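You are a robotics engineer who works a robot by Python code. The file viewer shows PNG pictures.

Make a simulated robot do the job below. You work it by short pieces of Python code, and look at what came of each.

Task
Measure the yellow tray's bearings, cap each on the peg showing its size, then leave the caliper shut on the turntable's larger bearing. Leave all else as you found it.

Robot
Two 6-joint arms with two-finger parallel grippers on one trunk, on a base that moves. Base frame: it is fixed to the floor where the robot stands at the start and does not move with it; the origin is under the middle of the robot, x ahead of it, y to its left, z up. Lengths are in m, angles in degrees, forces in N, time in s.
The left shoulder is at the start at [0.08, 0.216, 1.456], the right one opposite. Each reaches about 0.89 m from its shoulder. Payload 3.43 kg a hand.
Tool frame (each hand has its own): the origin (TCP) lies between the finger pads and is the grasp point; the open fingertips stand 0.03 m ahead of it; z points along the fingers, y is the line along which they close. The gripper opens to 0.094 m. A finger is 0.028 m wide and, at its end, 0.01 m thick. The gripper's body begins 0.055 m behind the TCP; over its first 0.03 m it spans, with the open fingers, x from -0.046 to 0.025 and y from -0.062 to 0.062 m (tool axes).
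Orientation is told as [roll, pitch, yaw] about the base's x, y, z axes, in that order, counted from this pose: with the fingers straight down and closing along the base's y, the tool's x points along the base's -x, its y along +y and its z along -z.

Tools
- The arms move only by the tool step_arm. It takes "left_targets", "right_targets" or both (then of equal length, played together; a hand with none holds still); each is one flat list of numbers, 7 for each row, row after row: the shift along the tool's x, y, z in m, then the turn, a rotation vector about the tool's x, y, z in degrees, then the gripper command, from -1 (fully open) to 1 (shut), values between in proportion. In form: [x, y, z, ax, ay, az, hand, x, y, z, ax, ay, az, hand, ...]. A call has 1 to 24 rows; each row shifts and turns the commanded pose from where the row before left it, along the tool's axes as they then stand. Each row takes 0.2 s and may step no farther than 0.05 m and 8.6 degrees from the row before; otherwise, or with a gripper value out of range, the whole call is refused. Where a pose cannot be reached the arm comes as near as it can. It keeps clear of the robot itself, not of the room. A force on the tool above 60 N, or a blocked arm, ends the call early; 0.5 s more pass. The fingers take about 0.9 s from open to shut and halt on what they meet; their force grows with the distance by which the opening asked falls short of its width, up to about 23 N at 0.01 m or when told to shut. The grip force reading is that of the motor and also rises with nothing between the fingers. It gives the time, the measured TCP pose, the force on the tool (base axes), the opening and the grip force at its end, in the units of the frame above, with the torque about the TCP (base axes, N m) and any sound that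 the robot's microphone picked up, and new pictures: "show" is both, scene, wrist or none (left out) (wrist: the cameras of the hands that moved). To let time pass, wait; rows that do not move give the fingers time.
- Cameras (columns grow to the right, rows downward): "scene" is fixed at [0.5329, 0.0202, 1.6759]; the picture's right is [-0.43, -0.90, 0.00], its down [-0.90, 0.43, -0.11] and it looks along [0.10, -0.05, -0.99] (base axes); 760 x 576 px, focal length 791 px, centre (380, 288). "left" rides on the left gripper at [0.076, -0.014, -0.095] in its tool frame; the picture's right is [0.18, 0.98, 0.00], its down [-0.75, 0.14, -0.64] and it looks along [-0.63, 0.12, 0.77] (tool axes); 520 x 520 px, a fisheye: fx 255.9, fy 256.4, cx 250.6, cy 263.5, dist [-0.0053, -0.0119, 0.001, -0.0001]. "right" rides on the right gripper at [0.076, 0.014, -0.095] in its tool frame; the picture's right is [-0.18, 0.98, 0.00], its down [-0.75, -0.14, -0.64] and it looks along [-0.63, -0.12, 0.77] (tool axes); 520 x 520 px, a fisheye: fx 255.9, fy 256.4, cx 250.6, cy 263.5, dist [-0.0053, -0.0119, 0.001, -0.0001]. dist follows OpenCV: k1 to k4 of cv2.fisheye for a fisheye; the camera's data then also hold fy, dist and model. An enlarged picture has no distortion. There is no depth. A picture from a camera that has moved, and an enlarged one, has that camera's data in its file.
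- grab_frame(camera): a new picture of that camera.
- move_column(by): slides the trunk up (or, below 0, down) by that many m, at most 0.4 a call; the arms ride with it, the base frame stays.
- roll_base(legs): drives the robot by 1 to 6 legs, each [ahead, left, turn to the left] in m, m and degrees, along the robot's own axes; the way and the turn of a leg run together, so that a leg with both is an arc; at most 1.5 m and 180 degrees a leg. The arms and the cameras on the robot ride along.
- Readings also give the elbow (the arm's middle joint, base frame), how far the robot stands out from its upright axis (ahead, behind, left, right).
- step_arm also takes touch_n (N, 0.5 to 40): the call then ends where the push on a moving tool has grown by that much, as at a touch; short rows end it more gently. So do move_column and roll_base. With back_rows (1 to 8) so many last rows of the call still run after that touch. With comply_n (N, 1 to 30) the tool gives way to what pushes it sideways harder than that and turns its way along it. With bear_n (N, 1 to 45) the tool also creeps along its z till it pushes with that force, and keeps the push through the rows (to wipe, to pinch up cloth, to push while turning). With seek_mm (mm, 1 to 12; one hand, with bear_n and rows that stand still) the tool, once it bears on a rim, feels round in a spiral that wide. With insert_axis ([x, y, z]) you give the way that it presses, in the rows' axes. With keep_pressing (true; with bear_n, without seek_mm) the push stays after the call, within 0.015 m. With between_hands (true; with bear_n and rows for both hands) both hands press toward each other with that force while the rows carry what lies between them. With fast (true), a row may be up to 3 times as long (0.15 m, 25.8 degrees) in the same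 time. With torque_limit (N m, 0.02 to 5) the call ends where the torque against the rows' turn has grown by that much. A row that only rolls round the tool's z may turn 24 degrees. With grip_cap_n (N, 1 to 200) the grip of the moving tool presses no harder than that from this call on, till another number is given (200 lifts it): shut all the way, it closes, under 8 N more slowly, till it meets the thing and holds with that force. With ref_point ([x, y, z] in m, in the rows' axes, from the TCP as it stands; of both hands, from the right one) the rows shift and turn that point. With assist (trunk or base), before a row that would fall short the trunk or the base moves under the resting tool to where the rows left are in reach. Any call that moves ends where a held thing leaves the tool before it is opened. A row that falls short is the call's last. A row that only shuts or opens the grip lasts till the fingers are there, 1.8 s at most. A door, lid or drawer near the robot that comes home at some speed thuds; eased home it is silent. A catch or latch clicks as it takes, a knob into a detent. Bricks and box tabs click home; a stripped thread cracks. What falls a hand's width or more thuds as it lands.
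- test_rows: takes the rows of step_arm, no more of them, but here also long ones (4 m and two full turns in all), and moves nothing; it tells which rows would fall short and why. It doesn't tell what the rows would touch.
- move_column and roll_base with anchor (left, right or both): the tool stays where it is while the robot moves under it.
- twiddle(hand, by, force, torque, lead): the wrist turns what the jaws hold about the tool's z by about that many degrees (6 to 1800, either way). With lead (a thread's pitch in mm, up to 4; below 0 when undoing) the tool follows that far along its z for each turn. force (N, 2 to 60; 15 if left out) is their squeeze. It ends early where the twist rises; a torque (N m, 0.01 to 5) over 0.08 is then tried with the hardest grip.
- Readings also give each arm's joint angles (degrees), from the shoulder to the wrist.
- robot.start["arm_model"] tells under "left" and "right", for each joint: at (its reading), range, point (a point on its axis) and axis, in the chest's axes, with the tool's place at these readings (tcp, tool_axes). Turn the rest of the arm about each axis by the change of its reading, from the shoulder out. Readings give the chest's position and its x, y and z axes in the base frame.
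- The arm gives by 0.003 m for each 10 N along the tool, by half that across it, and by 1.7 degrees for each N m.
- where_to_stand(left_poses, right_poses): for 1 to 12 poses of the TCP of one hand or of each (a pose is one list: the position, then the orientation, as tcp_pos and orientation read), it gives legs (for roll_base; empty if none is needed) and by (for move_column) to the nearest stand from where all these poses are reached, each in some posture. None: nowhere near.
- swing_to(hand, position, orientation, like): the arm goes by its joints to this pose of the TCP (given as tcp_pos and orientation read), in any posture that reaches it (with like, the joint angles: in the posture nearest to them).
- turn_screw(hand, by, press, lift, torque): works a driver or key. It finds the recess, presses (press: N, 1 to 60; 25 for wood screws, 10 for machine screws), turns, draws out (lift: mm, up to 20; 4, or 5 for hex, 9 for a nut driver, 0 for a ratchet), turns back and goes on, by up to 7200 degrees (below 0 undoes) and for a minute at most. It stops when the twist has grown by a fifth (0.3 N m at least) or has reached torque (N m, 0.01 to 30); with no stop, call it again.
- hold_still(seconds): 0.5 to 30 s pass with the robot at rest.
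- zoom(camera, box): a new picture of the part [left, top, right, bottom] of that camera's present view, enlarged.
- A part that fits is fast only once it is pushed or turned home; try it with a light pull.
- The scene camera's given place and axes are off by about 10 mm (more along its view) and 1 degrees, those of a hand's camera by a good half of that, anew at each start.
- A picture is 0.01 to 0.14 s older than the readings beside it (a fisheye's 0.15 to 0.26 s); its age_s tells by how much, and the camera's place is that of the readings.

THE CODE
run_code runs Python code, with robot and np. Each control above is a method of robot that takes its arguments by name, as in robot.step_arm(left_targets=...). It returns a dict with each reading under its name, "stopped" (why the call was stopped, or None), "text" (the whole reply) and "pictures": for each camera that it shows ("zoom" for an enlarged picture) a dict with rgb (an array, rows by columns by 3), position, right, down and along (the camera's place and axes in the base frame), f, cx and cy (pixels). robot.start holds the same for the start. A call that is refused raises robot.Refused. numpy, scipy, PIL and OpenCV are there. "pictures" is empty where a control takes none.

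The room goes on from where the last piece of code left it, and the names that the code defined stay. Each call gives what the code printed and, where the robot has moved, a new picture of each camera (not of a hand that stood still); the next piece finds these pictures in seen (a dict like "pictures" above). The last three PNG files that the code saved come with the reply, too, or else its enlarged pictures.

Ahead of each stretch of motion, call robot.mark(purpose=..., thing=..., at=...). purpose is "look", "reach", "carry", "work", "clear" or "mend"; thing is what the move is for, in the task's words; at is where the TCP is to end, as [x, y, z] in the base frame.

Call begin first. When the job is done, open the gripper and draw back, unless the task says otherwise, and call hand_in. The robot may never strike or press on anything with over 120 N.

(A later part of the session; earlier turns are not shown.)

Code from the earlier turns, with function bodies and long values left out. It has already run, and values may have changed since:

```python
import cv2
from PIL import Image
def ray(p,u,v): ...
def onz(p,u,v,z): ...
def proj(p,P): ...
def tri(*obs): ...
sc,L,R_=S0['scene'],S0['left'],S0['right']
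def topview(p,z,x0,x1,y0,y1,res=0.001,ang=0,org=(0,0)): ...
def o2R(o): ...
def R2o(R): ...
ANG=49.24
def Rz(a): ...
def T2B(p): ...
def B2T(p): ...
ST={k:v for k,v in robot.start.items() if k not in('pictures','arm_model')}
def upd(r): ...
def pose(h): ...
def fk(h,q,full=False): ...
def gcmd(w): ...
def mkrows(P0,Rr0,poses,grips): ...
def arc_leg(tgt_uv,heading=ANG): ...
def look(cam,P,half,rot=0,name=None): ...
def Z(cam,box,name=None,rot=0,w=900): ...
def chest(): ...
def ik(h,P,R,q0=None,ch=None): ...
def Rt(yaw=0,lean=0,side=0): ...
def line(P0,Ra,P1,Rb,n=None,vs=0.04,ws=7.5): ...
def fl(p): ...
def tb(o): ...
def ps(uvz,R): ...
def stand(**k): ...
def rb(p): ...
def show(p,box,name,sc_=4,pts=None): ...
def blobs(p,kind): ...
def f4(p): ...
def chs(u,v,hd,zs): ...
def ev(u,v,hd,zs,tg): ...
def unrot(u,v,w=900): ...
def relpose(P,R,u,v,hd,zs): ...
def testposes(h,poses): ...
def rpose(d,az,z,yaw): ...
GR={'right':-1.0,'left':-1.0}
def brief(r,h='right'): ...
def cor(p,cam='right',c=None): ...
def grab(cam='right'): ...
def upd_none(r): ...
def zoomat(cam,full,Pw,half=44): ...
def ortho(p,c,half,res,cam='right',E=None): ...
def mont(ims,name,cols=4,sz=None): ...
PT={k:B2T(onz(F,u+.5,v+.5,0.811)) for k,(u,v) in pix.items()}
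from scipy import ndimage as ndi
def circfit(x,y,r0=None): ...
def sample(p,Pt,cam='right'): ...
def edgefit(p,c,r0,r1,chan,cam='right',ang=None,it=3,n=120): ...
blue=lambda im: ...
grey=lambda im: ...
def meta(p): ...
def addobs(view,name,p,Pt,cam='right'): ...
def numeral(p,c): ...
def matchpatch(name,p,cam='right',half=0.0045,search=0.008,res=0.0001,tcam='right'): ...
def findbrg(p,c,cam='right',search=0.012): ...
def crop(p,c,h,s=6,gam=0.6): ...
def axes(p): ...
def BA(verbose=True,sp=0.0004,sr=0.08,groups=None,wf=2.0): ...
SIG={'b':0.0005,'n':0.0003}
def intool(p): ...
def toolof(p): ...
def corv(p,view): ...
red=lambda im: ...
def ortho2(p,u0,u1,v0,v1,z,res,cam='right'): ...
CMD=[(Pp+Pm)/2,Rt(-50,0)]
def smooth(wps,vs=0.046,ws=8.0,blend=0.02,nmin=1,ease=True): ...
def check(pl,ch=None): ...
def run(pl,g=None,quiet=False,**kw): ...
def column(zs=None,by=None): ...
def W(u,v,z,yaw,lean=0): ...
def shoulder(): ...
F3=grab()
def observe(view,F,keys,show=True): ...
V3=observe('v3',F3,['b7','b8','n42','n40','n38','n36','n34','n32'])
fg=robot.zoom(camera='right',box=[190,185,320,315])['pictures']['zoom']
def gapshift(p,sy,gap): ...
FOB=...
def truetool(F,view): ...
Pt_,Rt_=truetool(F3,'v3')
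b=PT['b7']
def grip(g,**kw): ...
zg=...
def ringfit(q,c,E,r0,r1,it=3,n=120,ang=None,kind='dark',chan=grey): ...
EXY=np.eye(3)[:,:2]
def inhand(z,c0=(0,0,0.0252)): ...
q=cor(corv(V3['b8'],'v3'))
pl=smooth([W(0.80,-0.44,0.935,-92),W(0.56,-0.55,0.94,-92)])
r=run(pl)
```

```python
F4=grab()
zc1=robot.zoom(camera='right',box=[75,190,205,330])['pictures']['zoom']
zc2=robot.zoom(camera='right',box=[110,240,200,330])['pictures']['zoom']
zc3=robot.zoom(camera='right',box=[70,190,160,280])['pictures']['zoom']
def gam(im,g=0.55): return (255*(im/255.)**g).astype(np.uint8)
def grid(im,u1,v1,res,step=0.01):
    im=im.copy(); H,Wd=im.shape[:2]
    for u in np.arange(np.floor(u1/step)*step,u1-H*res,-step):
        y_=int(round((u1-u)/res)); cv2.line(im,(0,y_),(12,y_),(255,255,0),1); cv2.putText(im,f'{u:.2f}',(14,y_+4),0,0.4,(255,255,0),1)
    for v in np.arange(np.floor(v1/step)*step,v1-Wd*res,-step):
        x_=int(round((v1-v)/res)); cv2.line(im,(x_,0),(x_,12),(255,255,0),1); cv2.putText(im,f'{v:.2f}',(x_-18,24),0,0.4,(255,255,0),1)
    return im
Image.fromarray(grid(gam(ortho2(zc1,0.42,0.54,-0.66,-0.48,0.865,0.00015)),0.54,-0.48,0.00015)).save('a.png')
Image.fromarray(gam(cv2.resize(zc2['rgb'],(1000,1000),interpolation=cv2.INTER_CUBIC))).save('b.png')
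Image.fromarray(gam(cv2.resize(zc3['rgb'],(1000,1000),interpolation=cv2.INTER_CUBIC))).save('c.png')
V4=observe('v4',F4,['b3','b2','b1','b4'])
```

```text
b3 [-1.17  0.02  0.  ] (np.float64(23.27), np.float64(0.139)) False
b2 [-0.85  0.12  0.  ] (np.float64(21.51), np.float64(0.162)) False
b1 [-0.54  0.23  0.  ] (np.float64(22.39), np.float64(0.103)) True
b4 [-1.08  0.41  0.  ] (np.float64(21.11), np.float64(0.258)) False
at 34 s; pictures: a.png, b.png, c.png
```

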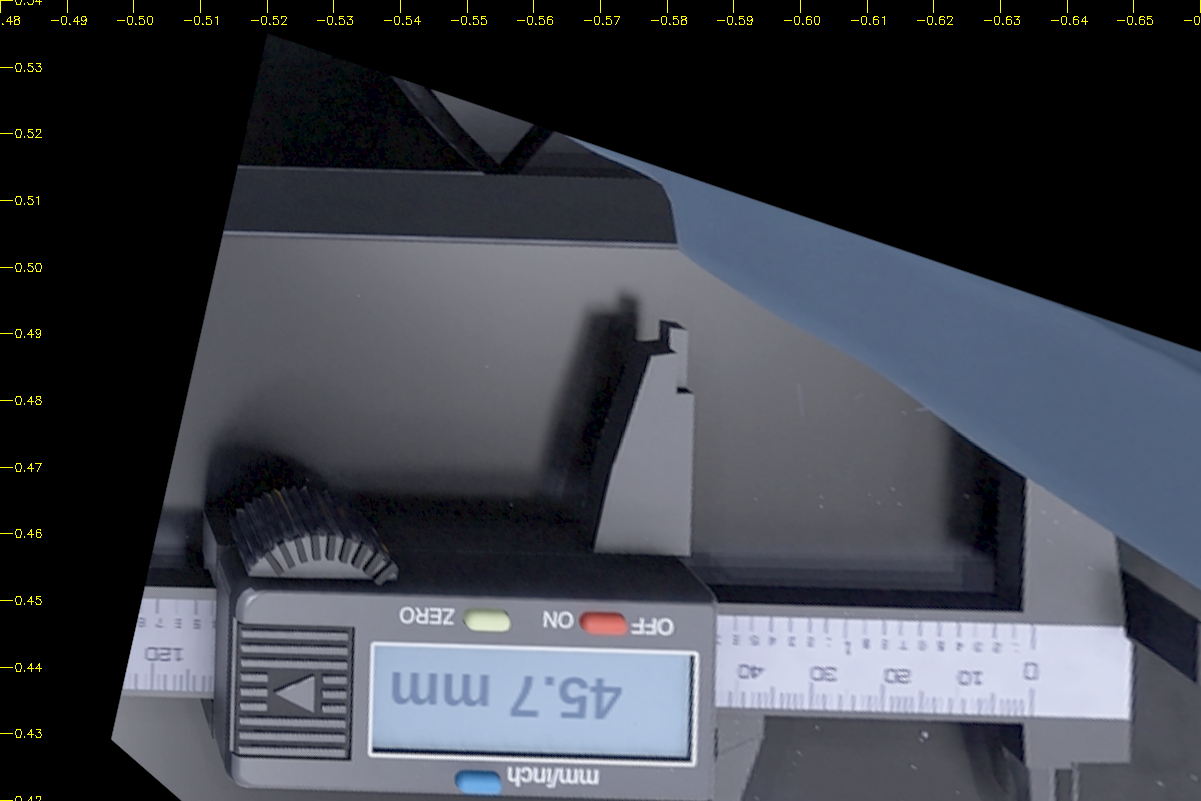

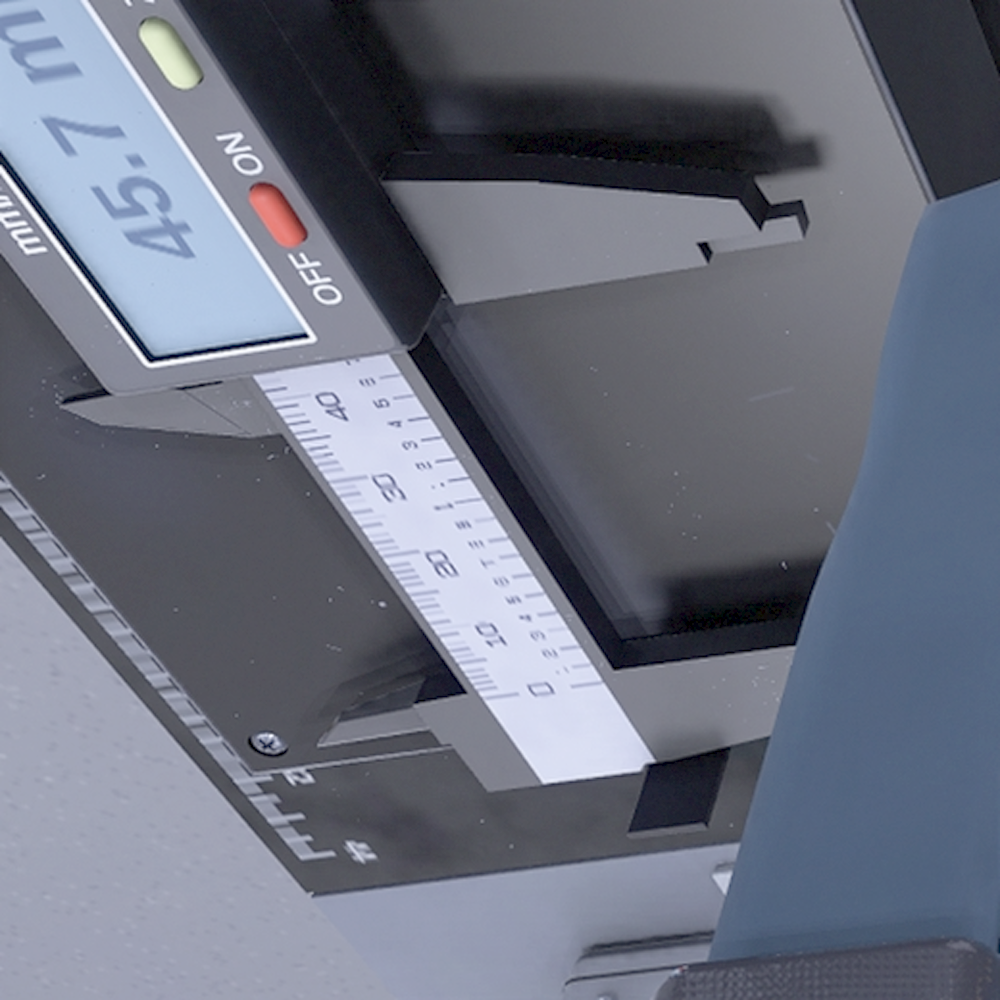

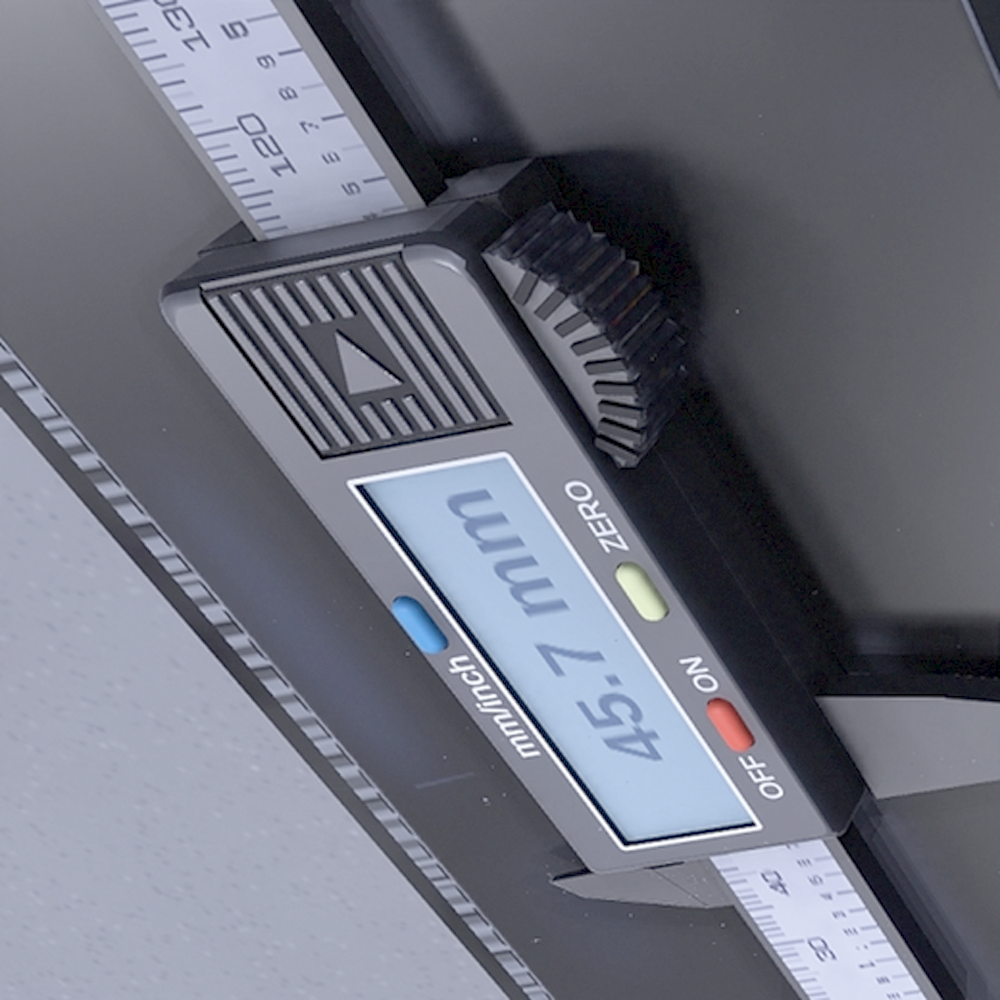

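```python
Image.fromarray(grid(gam(ortho2(zc1,0.42,0.54,-0.66,-0.48,0.879,0.00015)),0.54,-0.48,0.00015)).save('a.png')
zc4=robot.zoom(camera='right',box=[170,160,380,340])['pictures']['zoom']
Image.fromarray(gam(cv2.resize(zc4['rgb'],(1000,1000),interpolation=cv2.INTER_CUBIC))).save('b.png')
print(inhand(robot.zoom(camera='right',box=[208,198,296,286])['pictures']['zoom'],(0,0,0.0241)))
```

```text
(array([-0.0007, -0.    ,  0.0241]), np.float64(0.0059794686706831895), np.float64(4.472894402192786e-05), array([-0.0006, -0.    ,  0.0241]), np.float64(0.00976343079181004), np.float64(1.7651209001687956e-05))
at 34 s; pictures: a.png, b.png
```

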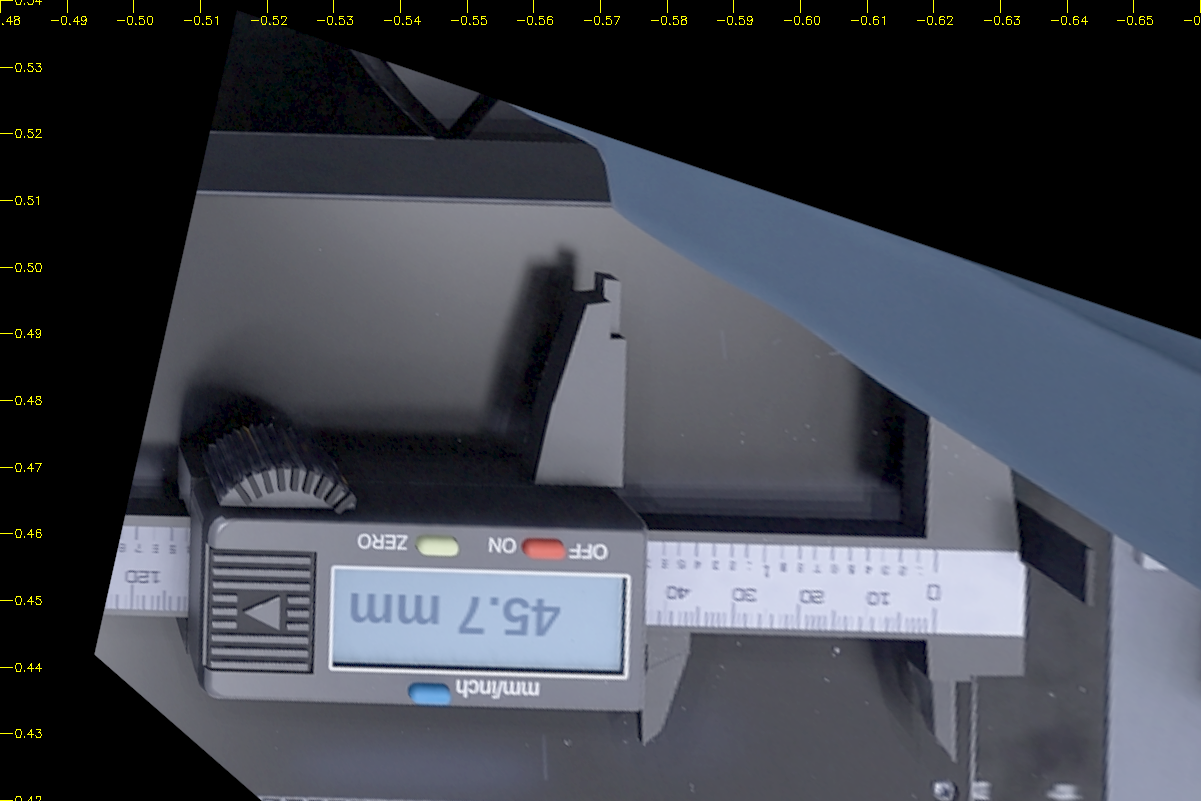

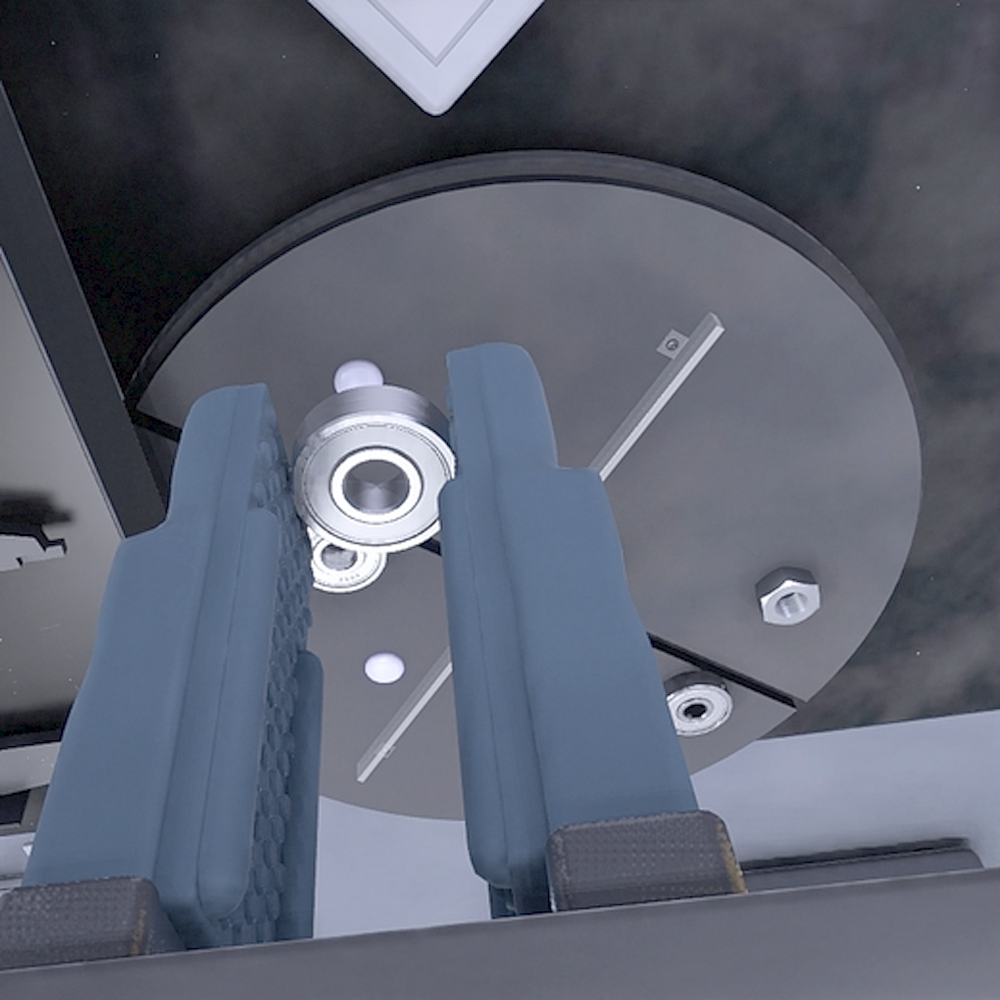

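```python
def column(zs=None,by=None,quiet=False):
    z0=ST['chest position'][2]
    if by is None: by=zs-z0
    r=upd(robot.move_column(by=float(by))); CMD[0]=CMD[0]+np.array([0,0,ST['chest position'][2]-z0])
    if not quiet: brief(r); print('   meas-cmd mm',(B2T(pose('right')[0]-CMD[0])*1000).round(1))
    return r
CMD[0]=0.5*(toolof(F4)[0]+pose('right')[0])
pl=smooth([W(0.50,-0.597,0.934,-91.2),W(0.486,-0.600,0.924,-91.2)],vs=0.03); print(check(pl))
r=run(pl)
F5=grab()
zd1=robot.zoom(camera='right',box=[160,80,330,290])['pictures']['zoom']
zd2=robot.zoom(camera='right',box=[170,170,270,270])['pictures']['zoom']
zd3=robot.zoom(camera='right',box=[150,90,250,190])['pictures']['zoom']
zd4=robot.zoom(camera='right',box=[208,198,296,286])['pictures']['zoom']
Image.fromarray(gam(cv2.resize(zd1['rgb'],(1000,1000),interpolation=cv2.INTER_CUBIC))).save('b.png')
Image.fromarray(grid(gam(ortho2(zd1,0.42,0.54,-0.66,-0.48,0.879,0.00015)),0.54,-0.48,0.00015)).save('a.png')
```

```text
{'n': 5, 'q1': (np.float64(87.0), np.float64(99.0)), 'q2min': np.float64(-1.0), 'q4': (np.float64(107.0), np.float64(110.0)), 'q6min': np.float64(-108.5), 'q7': (np.float64(24.0), np.float64(37.0)), 'err': 0.0}
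t 35.9 uvz [ 0.4863 -0.6022  0.9261] rpy [  0.2   0.1 -91.2] F [ 0.  -0.5  0. ] gap 0.0218 gf 22.6 zs 1.438 q [99.6, -0.1, 0.0, 106.7, 0.3, -106.7, 23.6] | None []
   meas-cmd mm [ 0.3 -2.2  2.1]
at 36 s; pictures: scene, right, b.png, a.png
```

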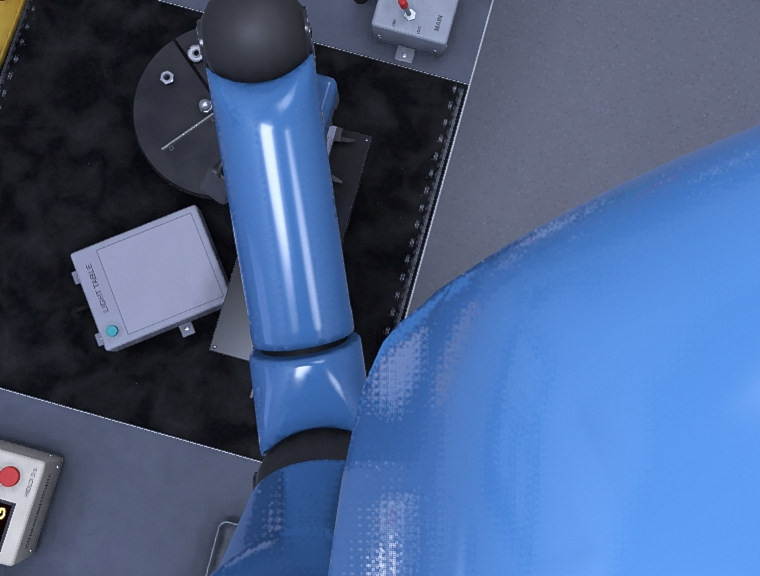

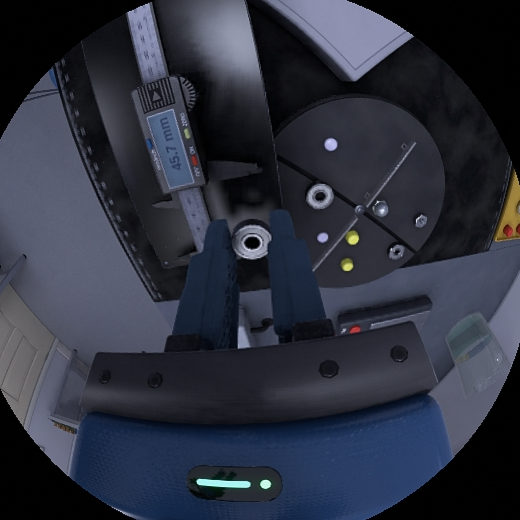

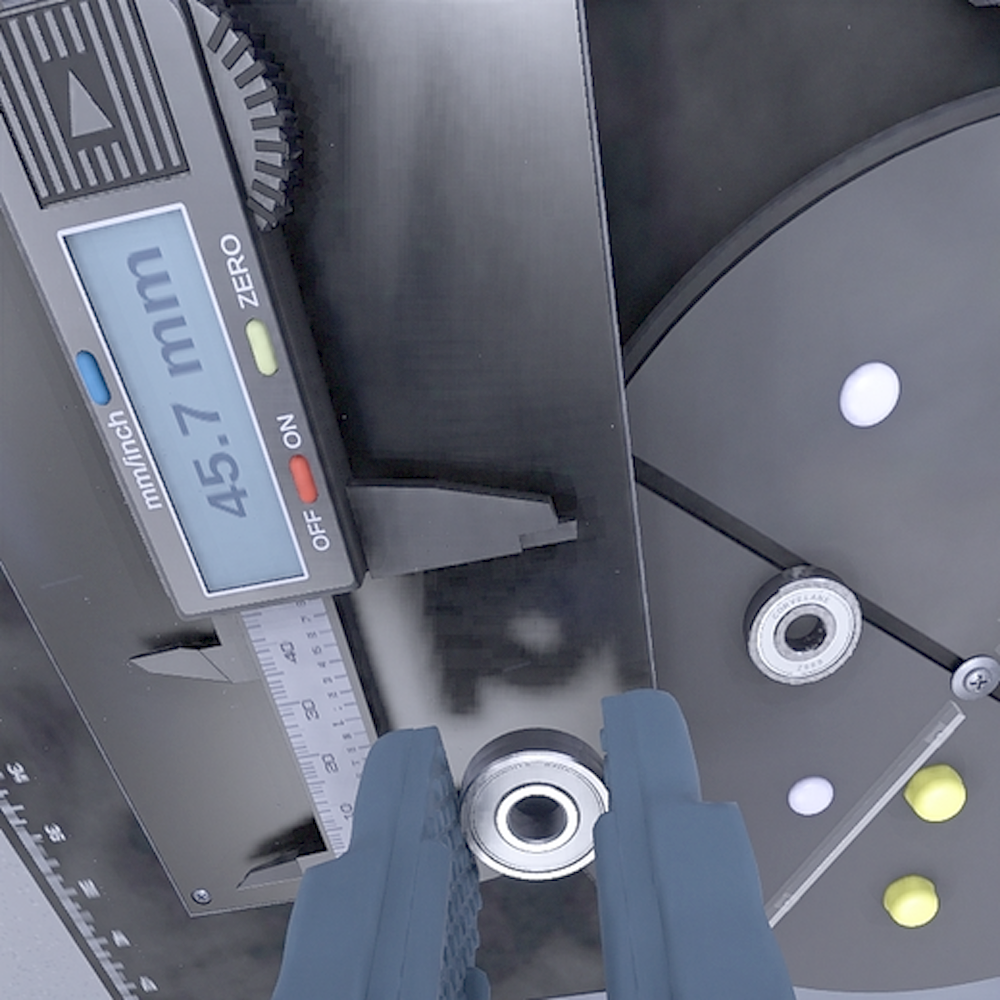

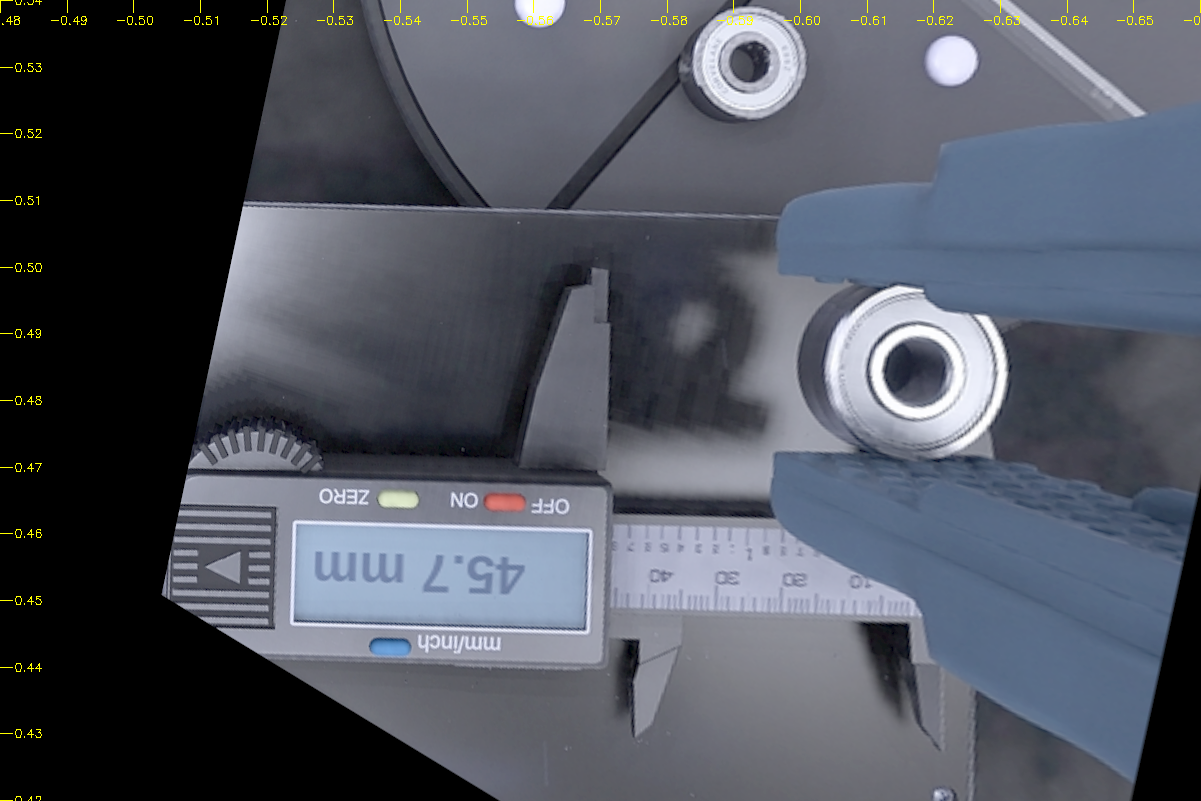

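```python
r=upd(robot.hold_still(seconds=0.5)); brief(r)
F5b=grab()
zd1b=robot.zoom(camera='right',box=[160,80,330,290])['pictures']['zoom']
print(B2T(F5['position']),B2T(F5b['position']),R2o(Rz(-ANG)@toolof(F5)[1]),R2o(Rz(-ANG)@toolof(F5b)[1]))
def shift(a,b,box):
    x0,y0,x1,y1=box
    A=grey(a['rgb'].astype(np.float32))[y0:y1,x0:x1];B=grey(b['rgb'].astype(np.float32))[y0:y1,x0:x1]
    return cv2.phaseCorrelate(A,B,cv2.createHanningWindow(A.shape[::-1],cv2.CV_32F))
print(shift(zd1,zd1b,(20,100,200,320)),zd1['f'])
```

```text
t 36.4 uvz [ 0.4865 -0.6021  0.9262] rpy [  0.3   0.1 -91.2] F [-0.2  0.8 -0.2] gap 0.0218 gf 22.4 zs 1.438 q [99.6, -0.1, 0.0, 106.8, 0.3, -106.7, 23.7] | None []
[ 0.5025 -0.5256  1.0207] [ 0.5027 -0.5256  1.0208] [  0.2444   0.0647 -91.3612] [  0.2639   0.071  -91.3607]
((-0.9995198413976567, 1.6139678596552471), 0.9371227730645074) 499.6
at 36 s; pictures: scene, 161_zoom.png
```

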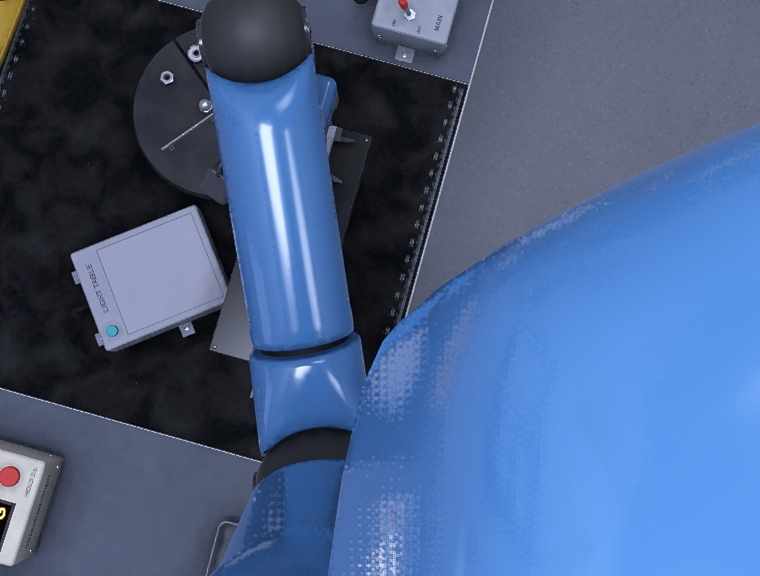

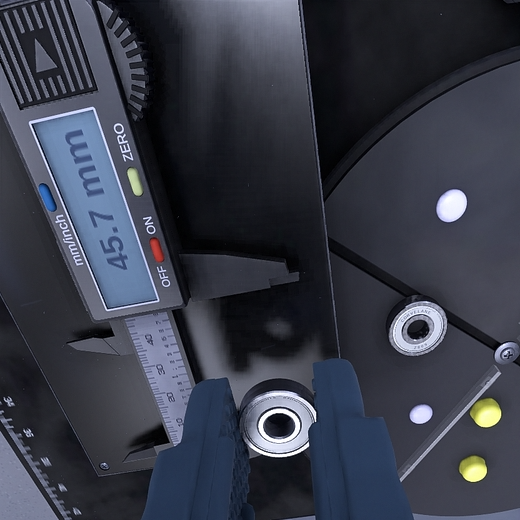

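```python
def rest(pl,n=2): return pl+[pl[-1]]*n
def sync(F):
    CMD[0],R_=toolof(F)
# keep the caliper scale as a template for later relocation
zs5=robot.zoom(camera='right',box=[160,170,250,260])['pictures']['zoom']
zs5b=robot.zoom(camera='right',box=[110,10,200,100])['pictures']['zoom']
mont([gam(ortho(zs5,[0.455,-0.590,0.879],0.02,0.00008)),gam(ortho(zs5b,[0.457,-0.485,0.879],0.02,0.00008))],'a.png',2)
sync(F5b); print(B2T(CMD[0]))
pl=smooth([W(0.489,-0.598,0.913,-91.2),W(0.489,-0.598,0.897,-91.2)],vs=0.005,ease=False,blend=0.002)
print(len(pl))
r=run(pl,touch_n=3)
zg=robot.zoom(camera='right',box=[170,170,320,320])['pictures']['zoom']
Image.fromarray(gam(cv2.resize(zg['rgb'],(900,900),interpolation=cv2.INTER_CUBIC))).save('b.png')
```

```text
[ 0.4873 -0.6011  0.9256]
6
t 38.3 uvz [ 0.488  -0.598   0.9017] rpy [  0.2   0.1 -91.2] F [-0.2 -0.3  0.6] gap 0.0218 gf 22.8 zs 1.4379 q [99.1, -1.1, 0.0, 103.5, 0.3, -102.5, 24.1] | stopped in row 6 (right hand): the force on the tool changed by as much as was asked; the commanded pose now lies on the row's line, as far along as the tool got ["stopped in row 6 (right hand): the force on the tool changed by as much as was asked; the commanded pose now lies on the row's line, as far along as the tool got"]
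   meas-cmd mm [0. 0. 0.]
at 38 s; pictures: scene, right, a.png, b.png
```

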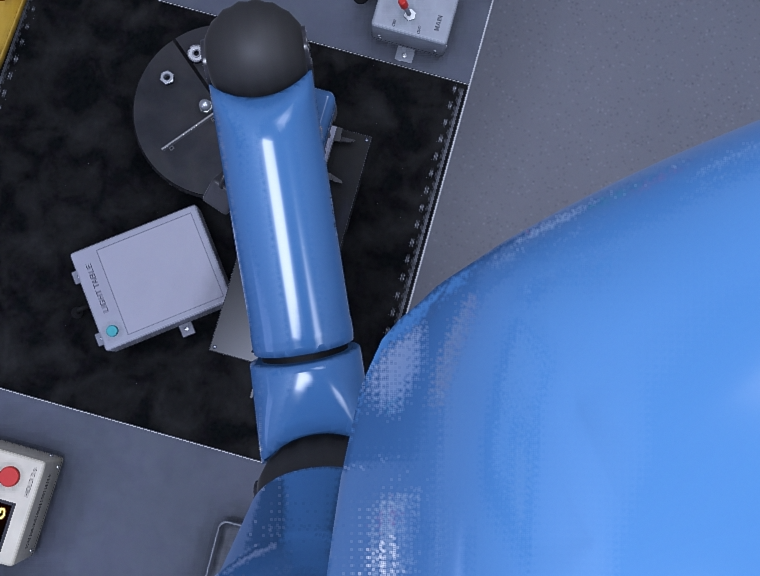

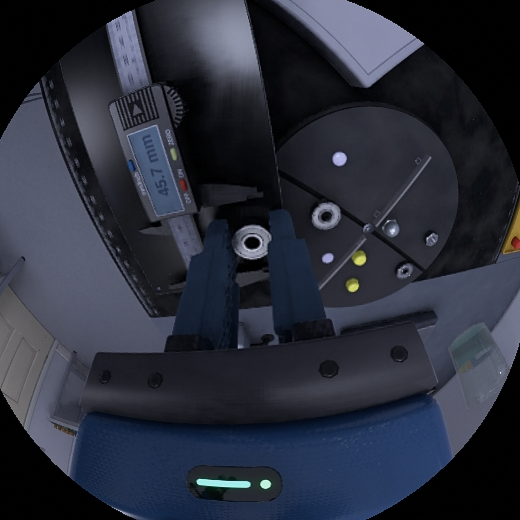

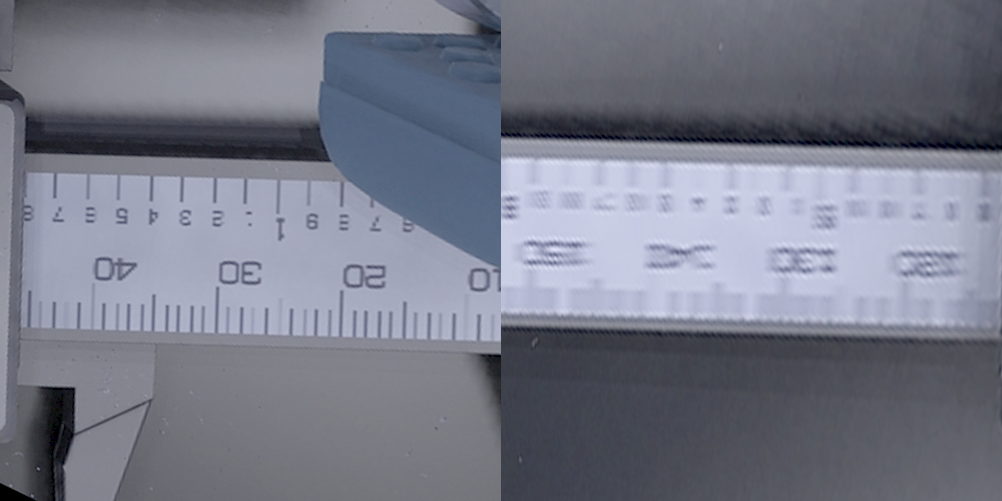

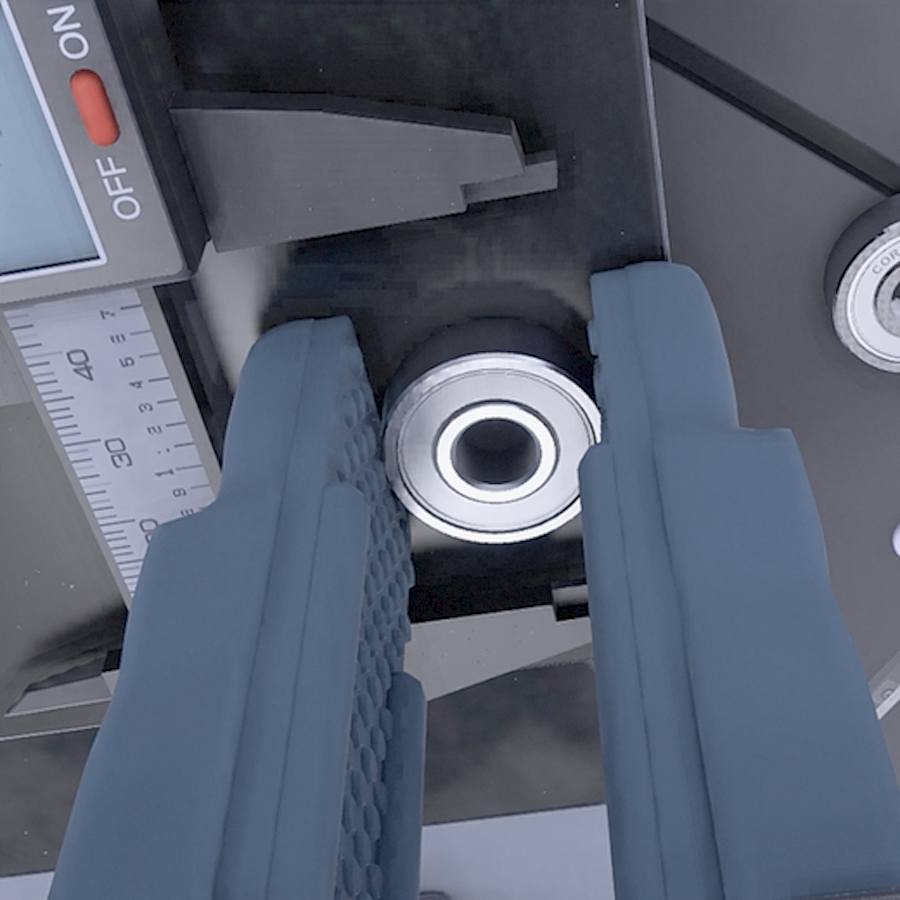

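```python
Image.fromarray(grid(gam(ortho2(zd1b,0.43,0.49,-0.59,-0.50,0.8885,0.0001)),0.49,-0.50,0.0001)).save('a.png')
CMD[0]=T2B([0.489,-0.598,0.9017])
robot.mark(purpose='clear',thing='bearing in the caliper',at=fl(T2B([0.489,-0.598,0.925])))
r=grip(gcmd(0.0275))
robot.mark(purpose='reach',thing="caliper's slider",at=fl(T2B([0.458,-0.551,0.9115])))
pl=smooth([W(0.489,-0.598,0.927,-91.5),W(0.458,-0.551,0.927,-91.7)],vs=0.02,blend=0.006); print(check(pl))
g=[gcmd(0.0275)]*2+[gcmd(0.038)]*(len(pl))
r=run(rest(pl),g)
F6=grab()
ze=robot.zoom(camera='right',box=[190,160,330,300])['pictures']['zoom']
Image.fromarray(gam(cv2.resize(ze['rgb'],(900,900),interpolation=cv2.INTER_CUBIC))).save('b.png')
Image.fromarray(grid(gam(ortho2(ze,0.43,0.49,-0.59,-0.50,0.8885,0.0001)),0.49,-0.50,0.0001)).save('c.png')
print(B2T(toolof(F6)[0]))
```

```text
t 39.0 uvz [ 0.4881 -0.5978  0.9016] rpy [  0.3   0.  -91.2] F [ 0.5 -0.1 -0.1] gap 0.0276 gf 0.0 zs 1.438 q [99.1, -1.1, 0.0, 103.5, 0.3, -102.4, 24.1] | None []
{'n': 6, 'q1': (np.float64(99.0), np.float64(101.0)), 'q2min': np.float64(-9.0), 'q4': (np.float64(105.0), np.float64(116.0)), 'q6min': np.float64(-107.1), 'q7': (np.float64(23.0), np.float64(25.0)), 'err': 0.0}
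t 40.7 uvz [ 0.4559 -0.5517  0.9271] rpy [  0.3   0.  -91.7] F [-0.5  0.2  0. ] gap 0.0379 gf 0.1 zs 1.438 q [101.4, -9.1, 0.0, 116.2, 0.3, -107.0, 22.3] | None []
   meas-cmd mm [-2.1 -0.7  0.1]
[ 0.4557 -0.5516  0.927 ]
at 41 s; pictures: scene, right, a.png, b.png, c.png
```

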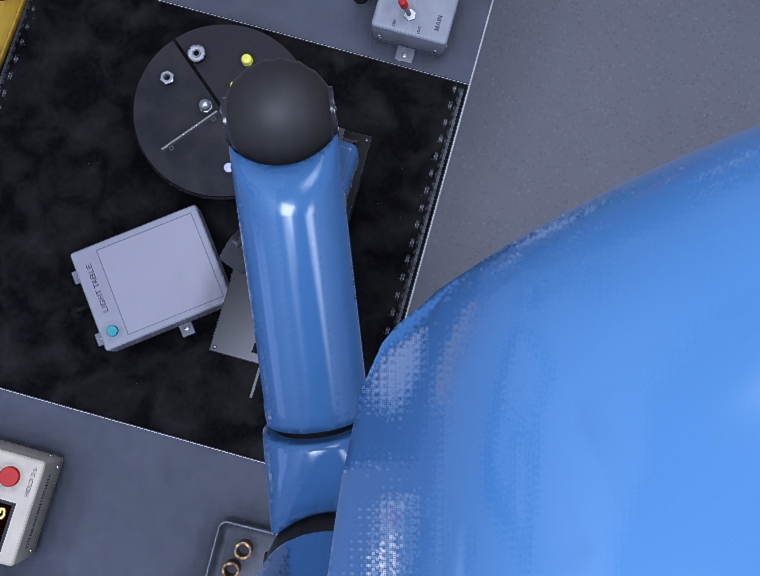

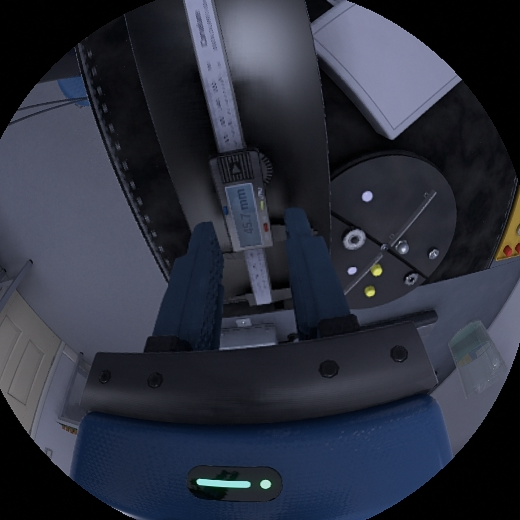

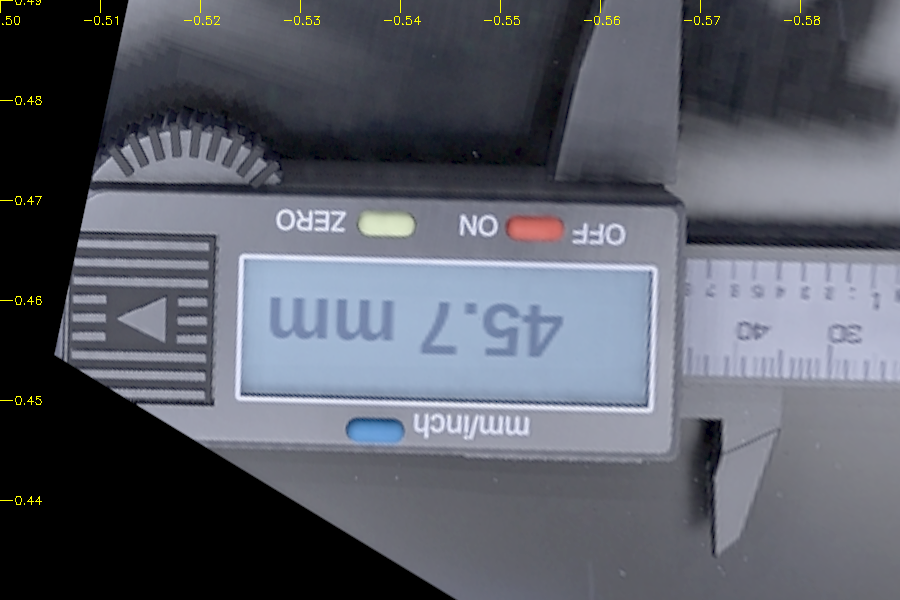

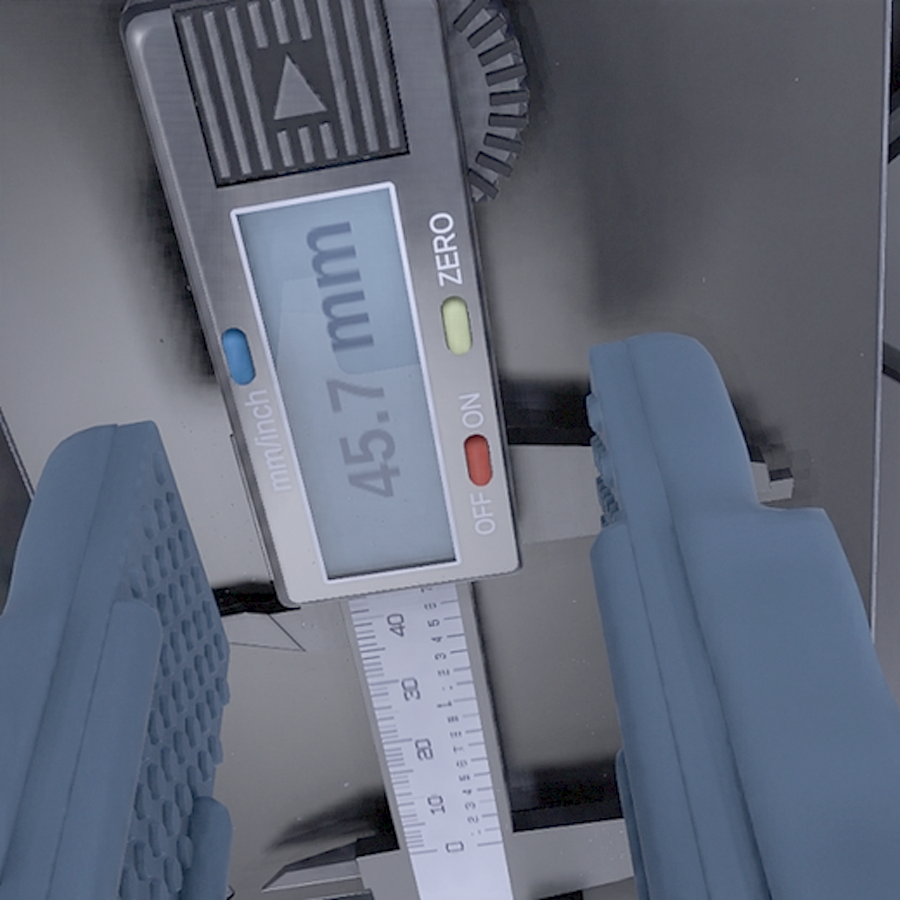

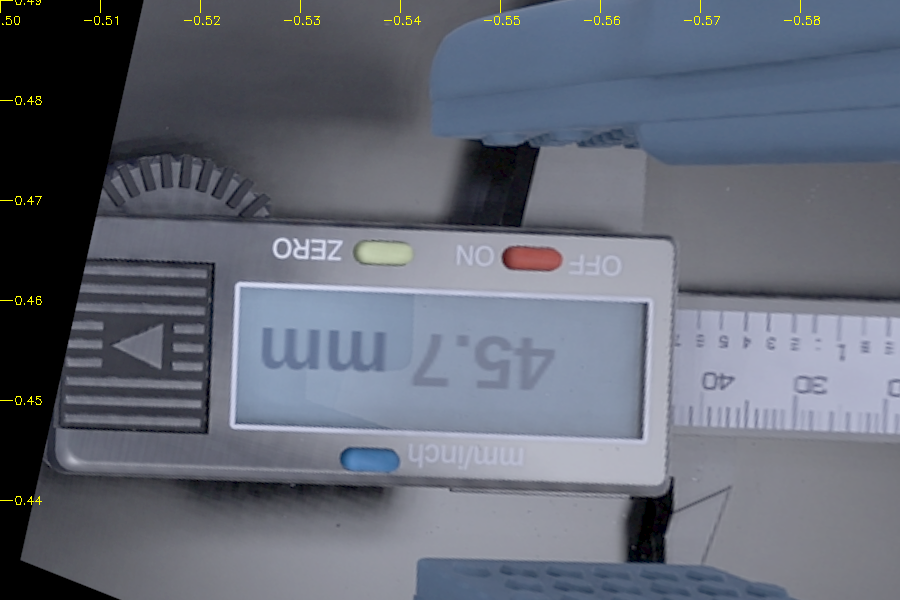

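```python
ze2=robot.zoom(camera='right',box=[180,90,370,310])['pictures']['zoom']
a=grid(gam(ortho2(zd1b,0.42,0.53,-0.64,-0.48,0.8706,0.00015)),0.53,-0.48,0.00015)
b=grid(gam(ortho2(ze2,0.42,0.53,-0.64,-0.48,0.8706,0.00015)),0.53,-0.48,0.00015)
Image.fromarray(np.vstack([a,b])).save('a.png')
for F_,uv in [(F5b,[(331,144),(319,196),(359,209)]),(F6,[(367,196),(354,239),(384,246)])]:
    print([B2T(onz(cor(F_),u+.5,v+.5,0.832)) for u,v in uv])
print(ST['chest position'],ST['chest axes'],ST['robot x, y, heading'])
```

```text
[array([ 0.5533, -0.5743,  0.832 ]), array([ 0.5402, -0.6163,  0.832 ]), array([ 0.5753, -0.6339,  0.832 ])]
[array([ 0.5517, -0.5743,  0.832 ]), array([ 0.5403, -0.6174,  0.832 ]), array([ 0.5738, -0.6323,  0.832 ])]
[0.2146, 0.0396, 1.438] [[0.1546, 0.988, -0.0001], [-0.988, 0.1546, 0.0], [0.0, 0.0001, 1.0]] [0.2092, 0.0379, 81.1]
at 41 s; pictures: a.png
```

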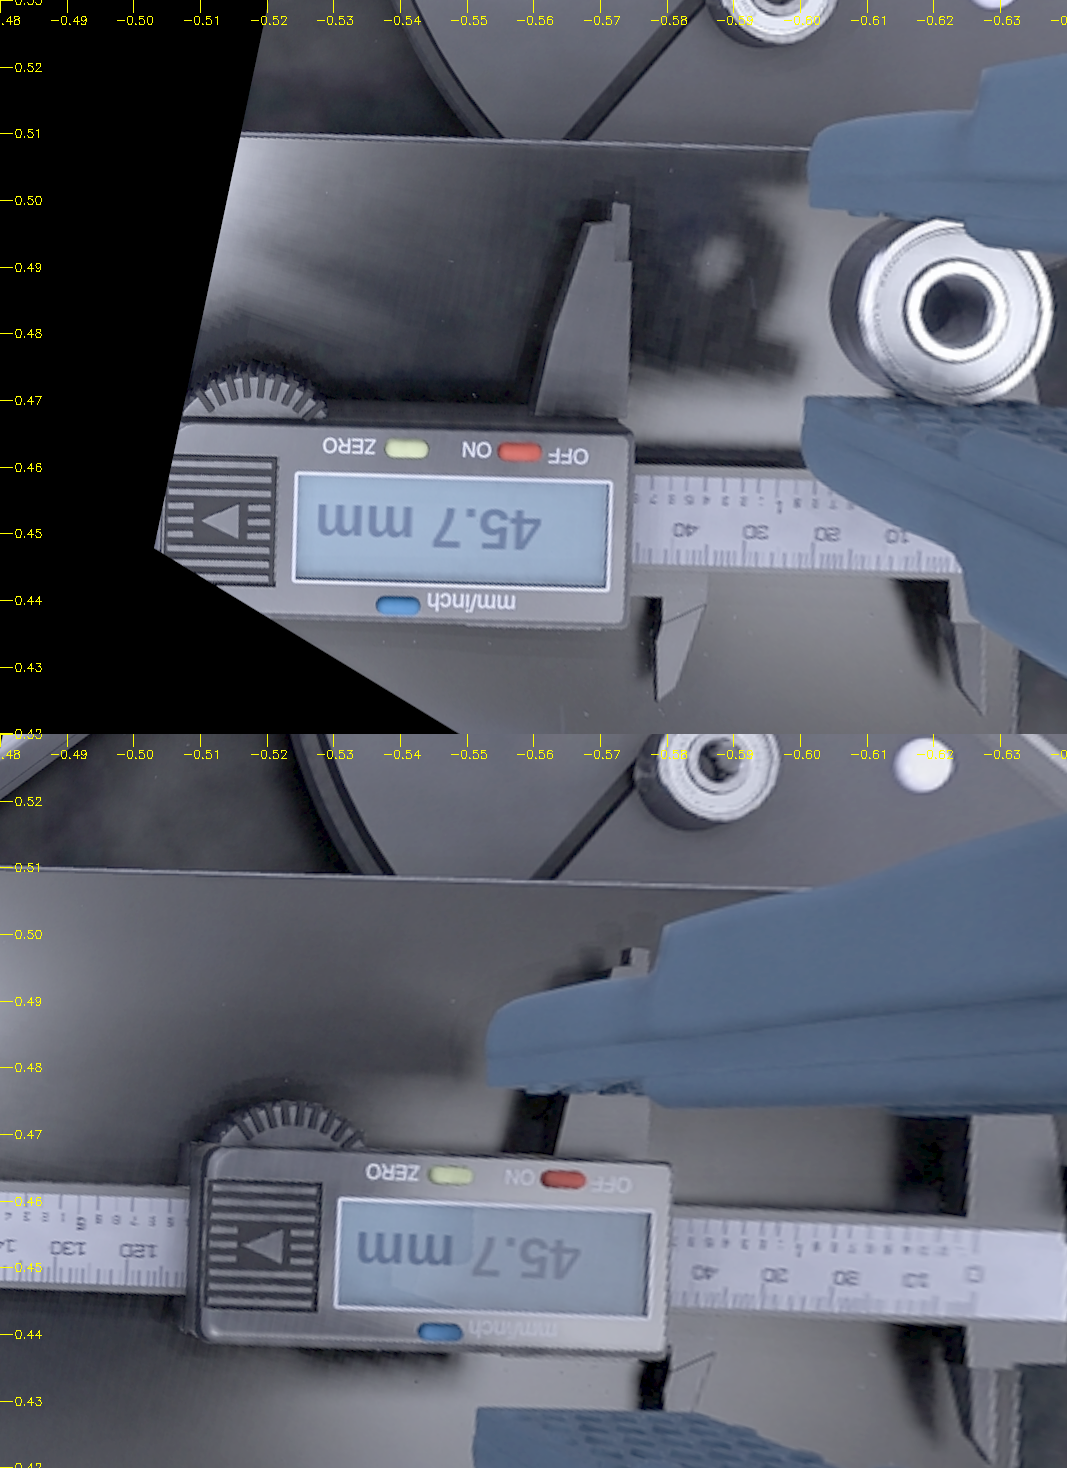

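```python
Image.fromarray(grid(gam(ortho2(zg,0.43,0.52,-0.64,-0.55,0.879,0.0001)),0.52,-0.55,0.0001)).save('a.png'); print(B2T(toolof(zg)[0]),B2T(cor(zg)['position']))
zs=Z('scene',[225,310,315,400],'b.png')
s0=Image.fromarray(sc['rgb']).crop((225,310,315,400)).resize((540,540),Image.BICUBIC); s1=Image.fromarray(seen['scene']['rgb']).crop((225,310,315,400)).resize((540,540),Image.BICUBIC)
Z('right',[225,270,310,345],'c.png')
```

```text
[ 0.4884 -0.5983  0.9012] [ 0.5029 -0.5192  0.9908]
at 41 s; pictures: a.png, b.png, c.png
```

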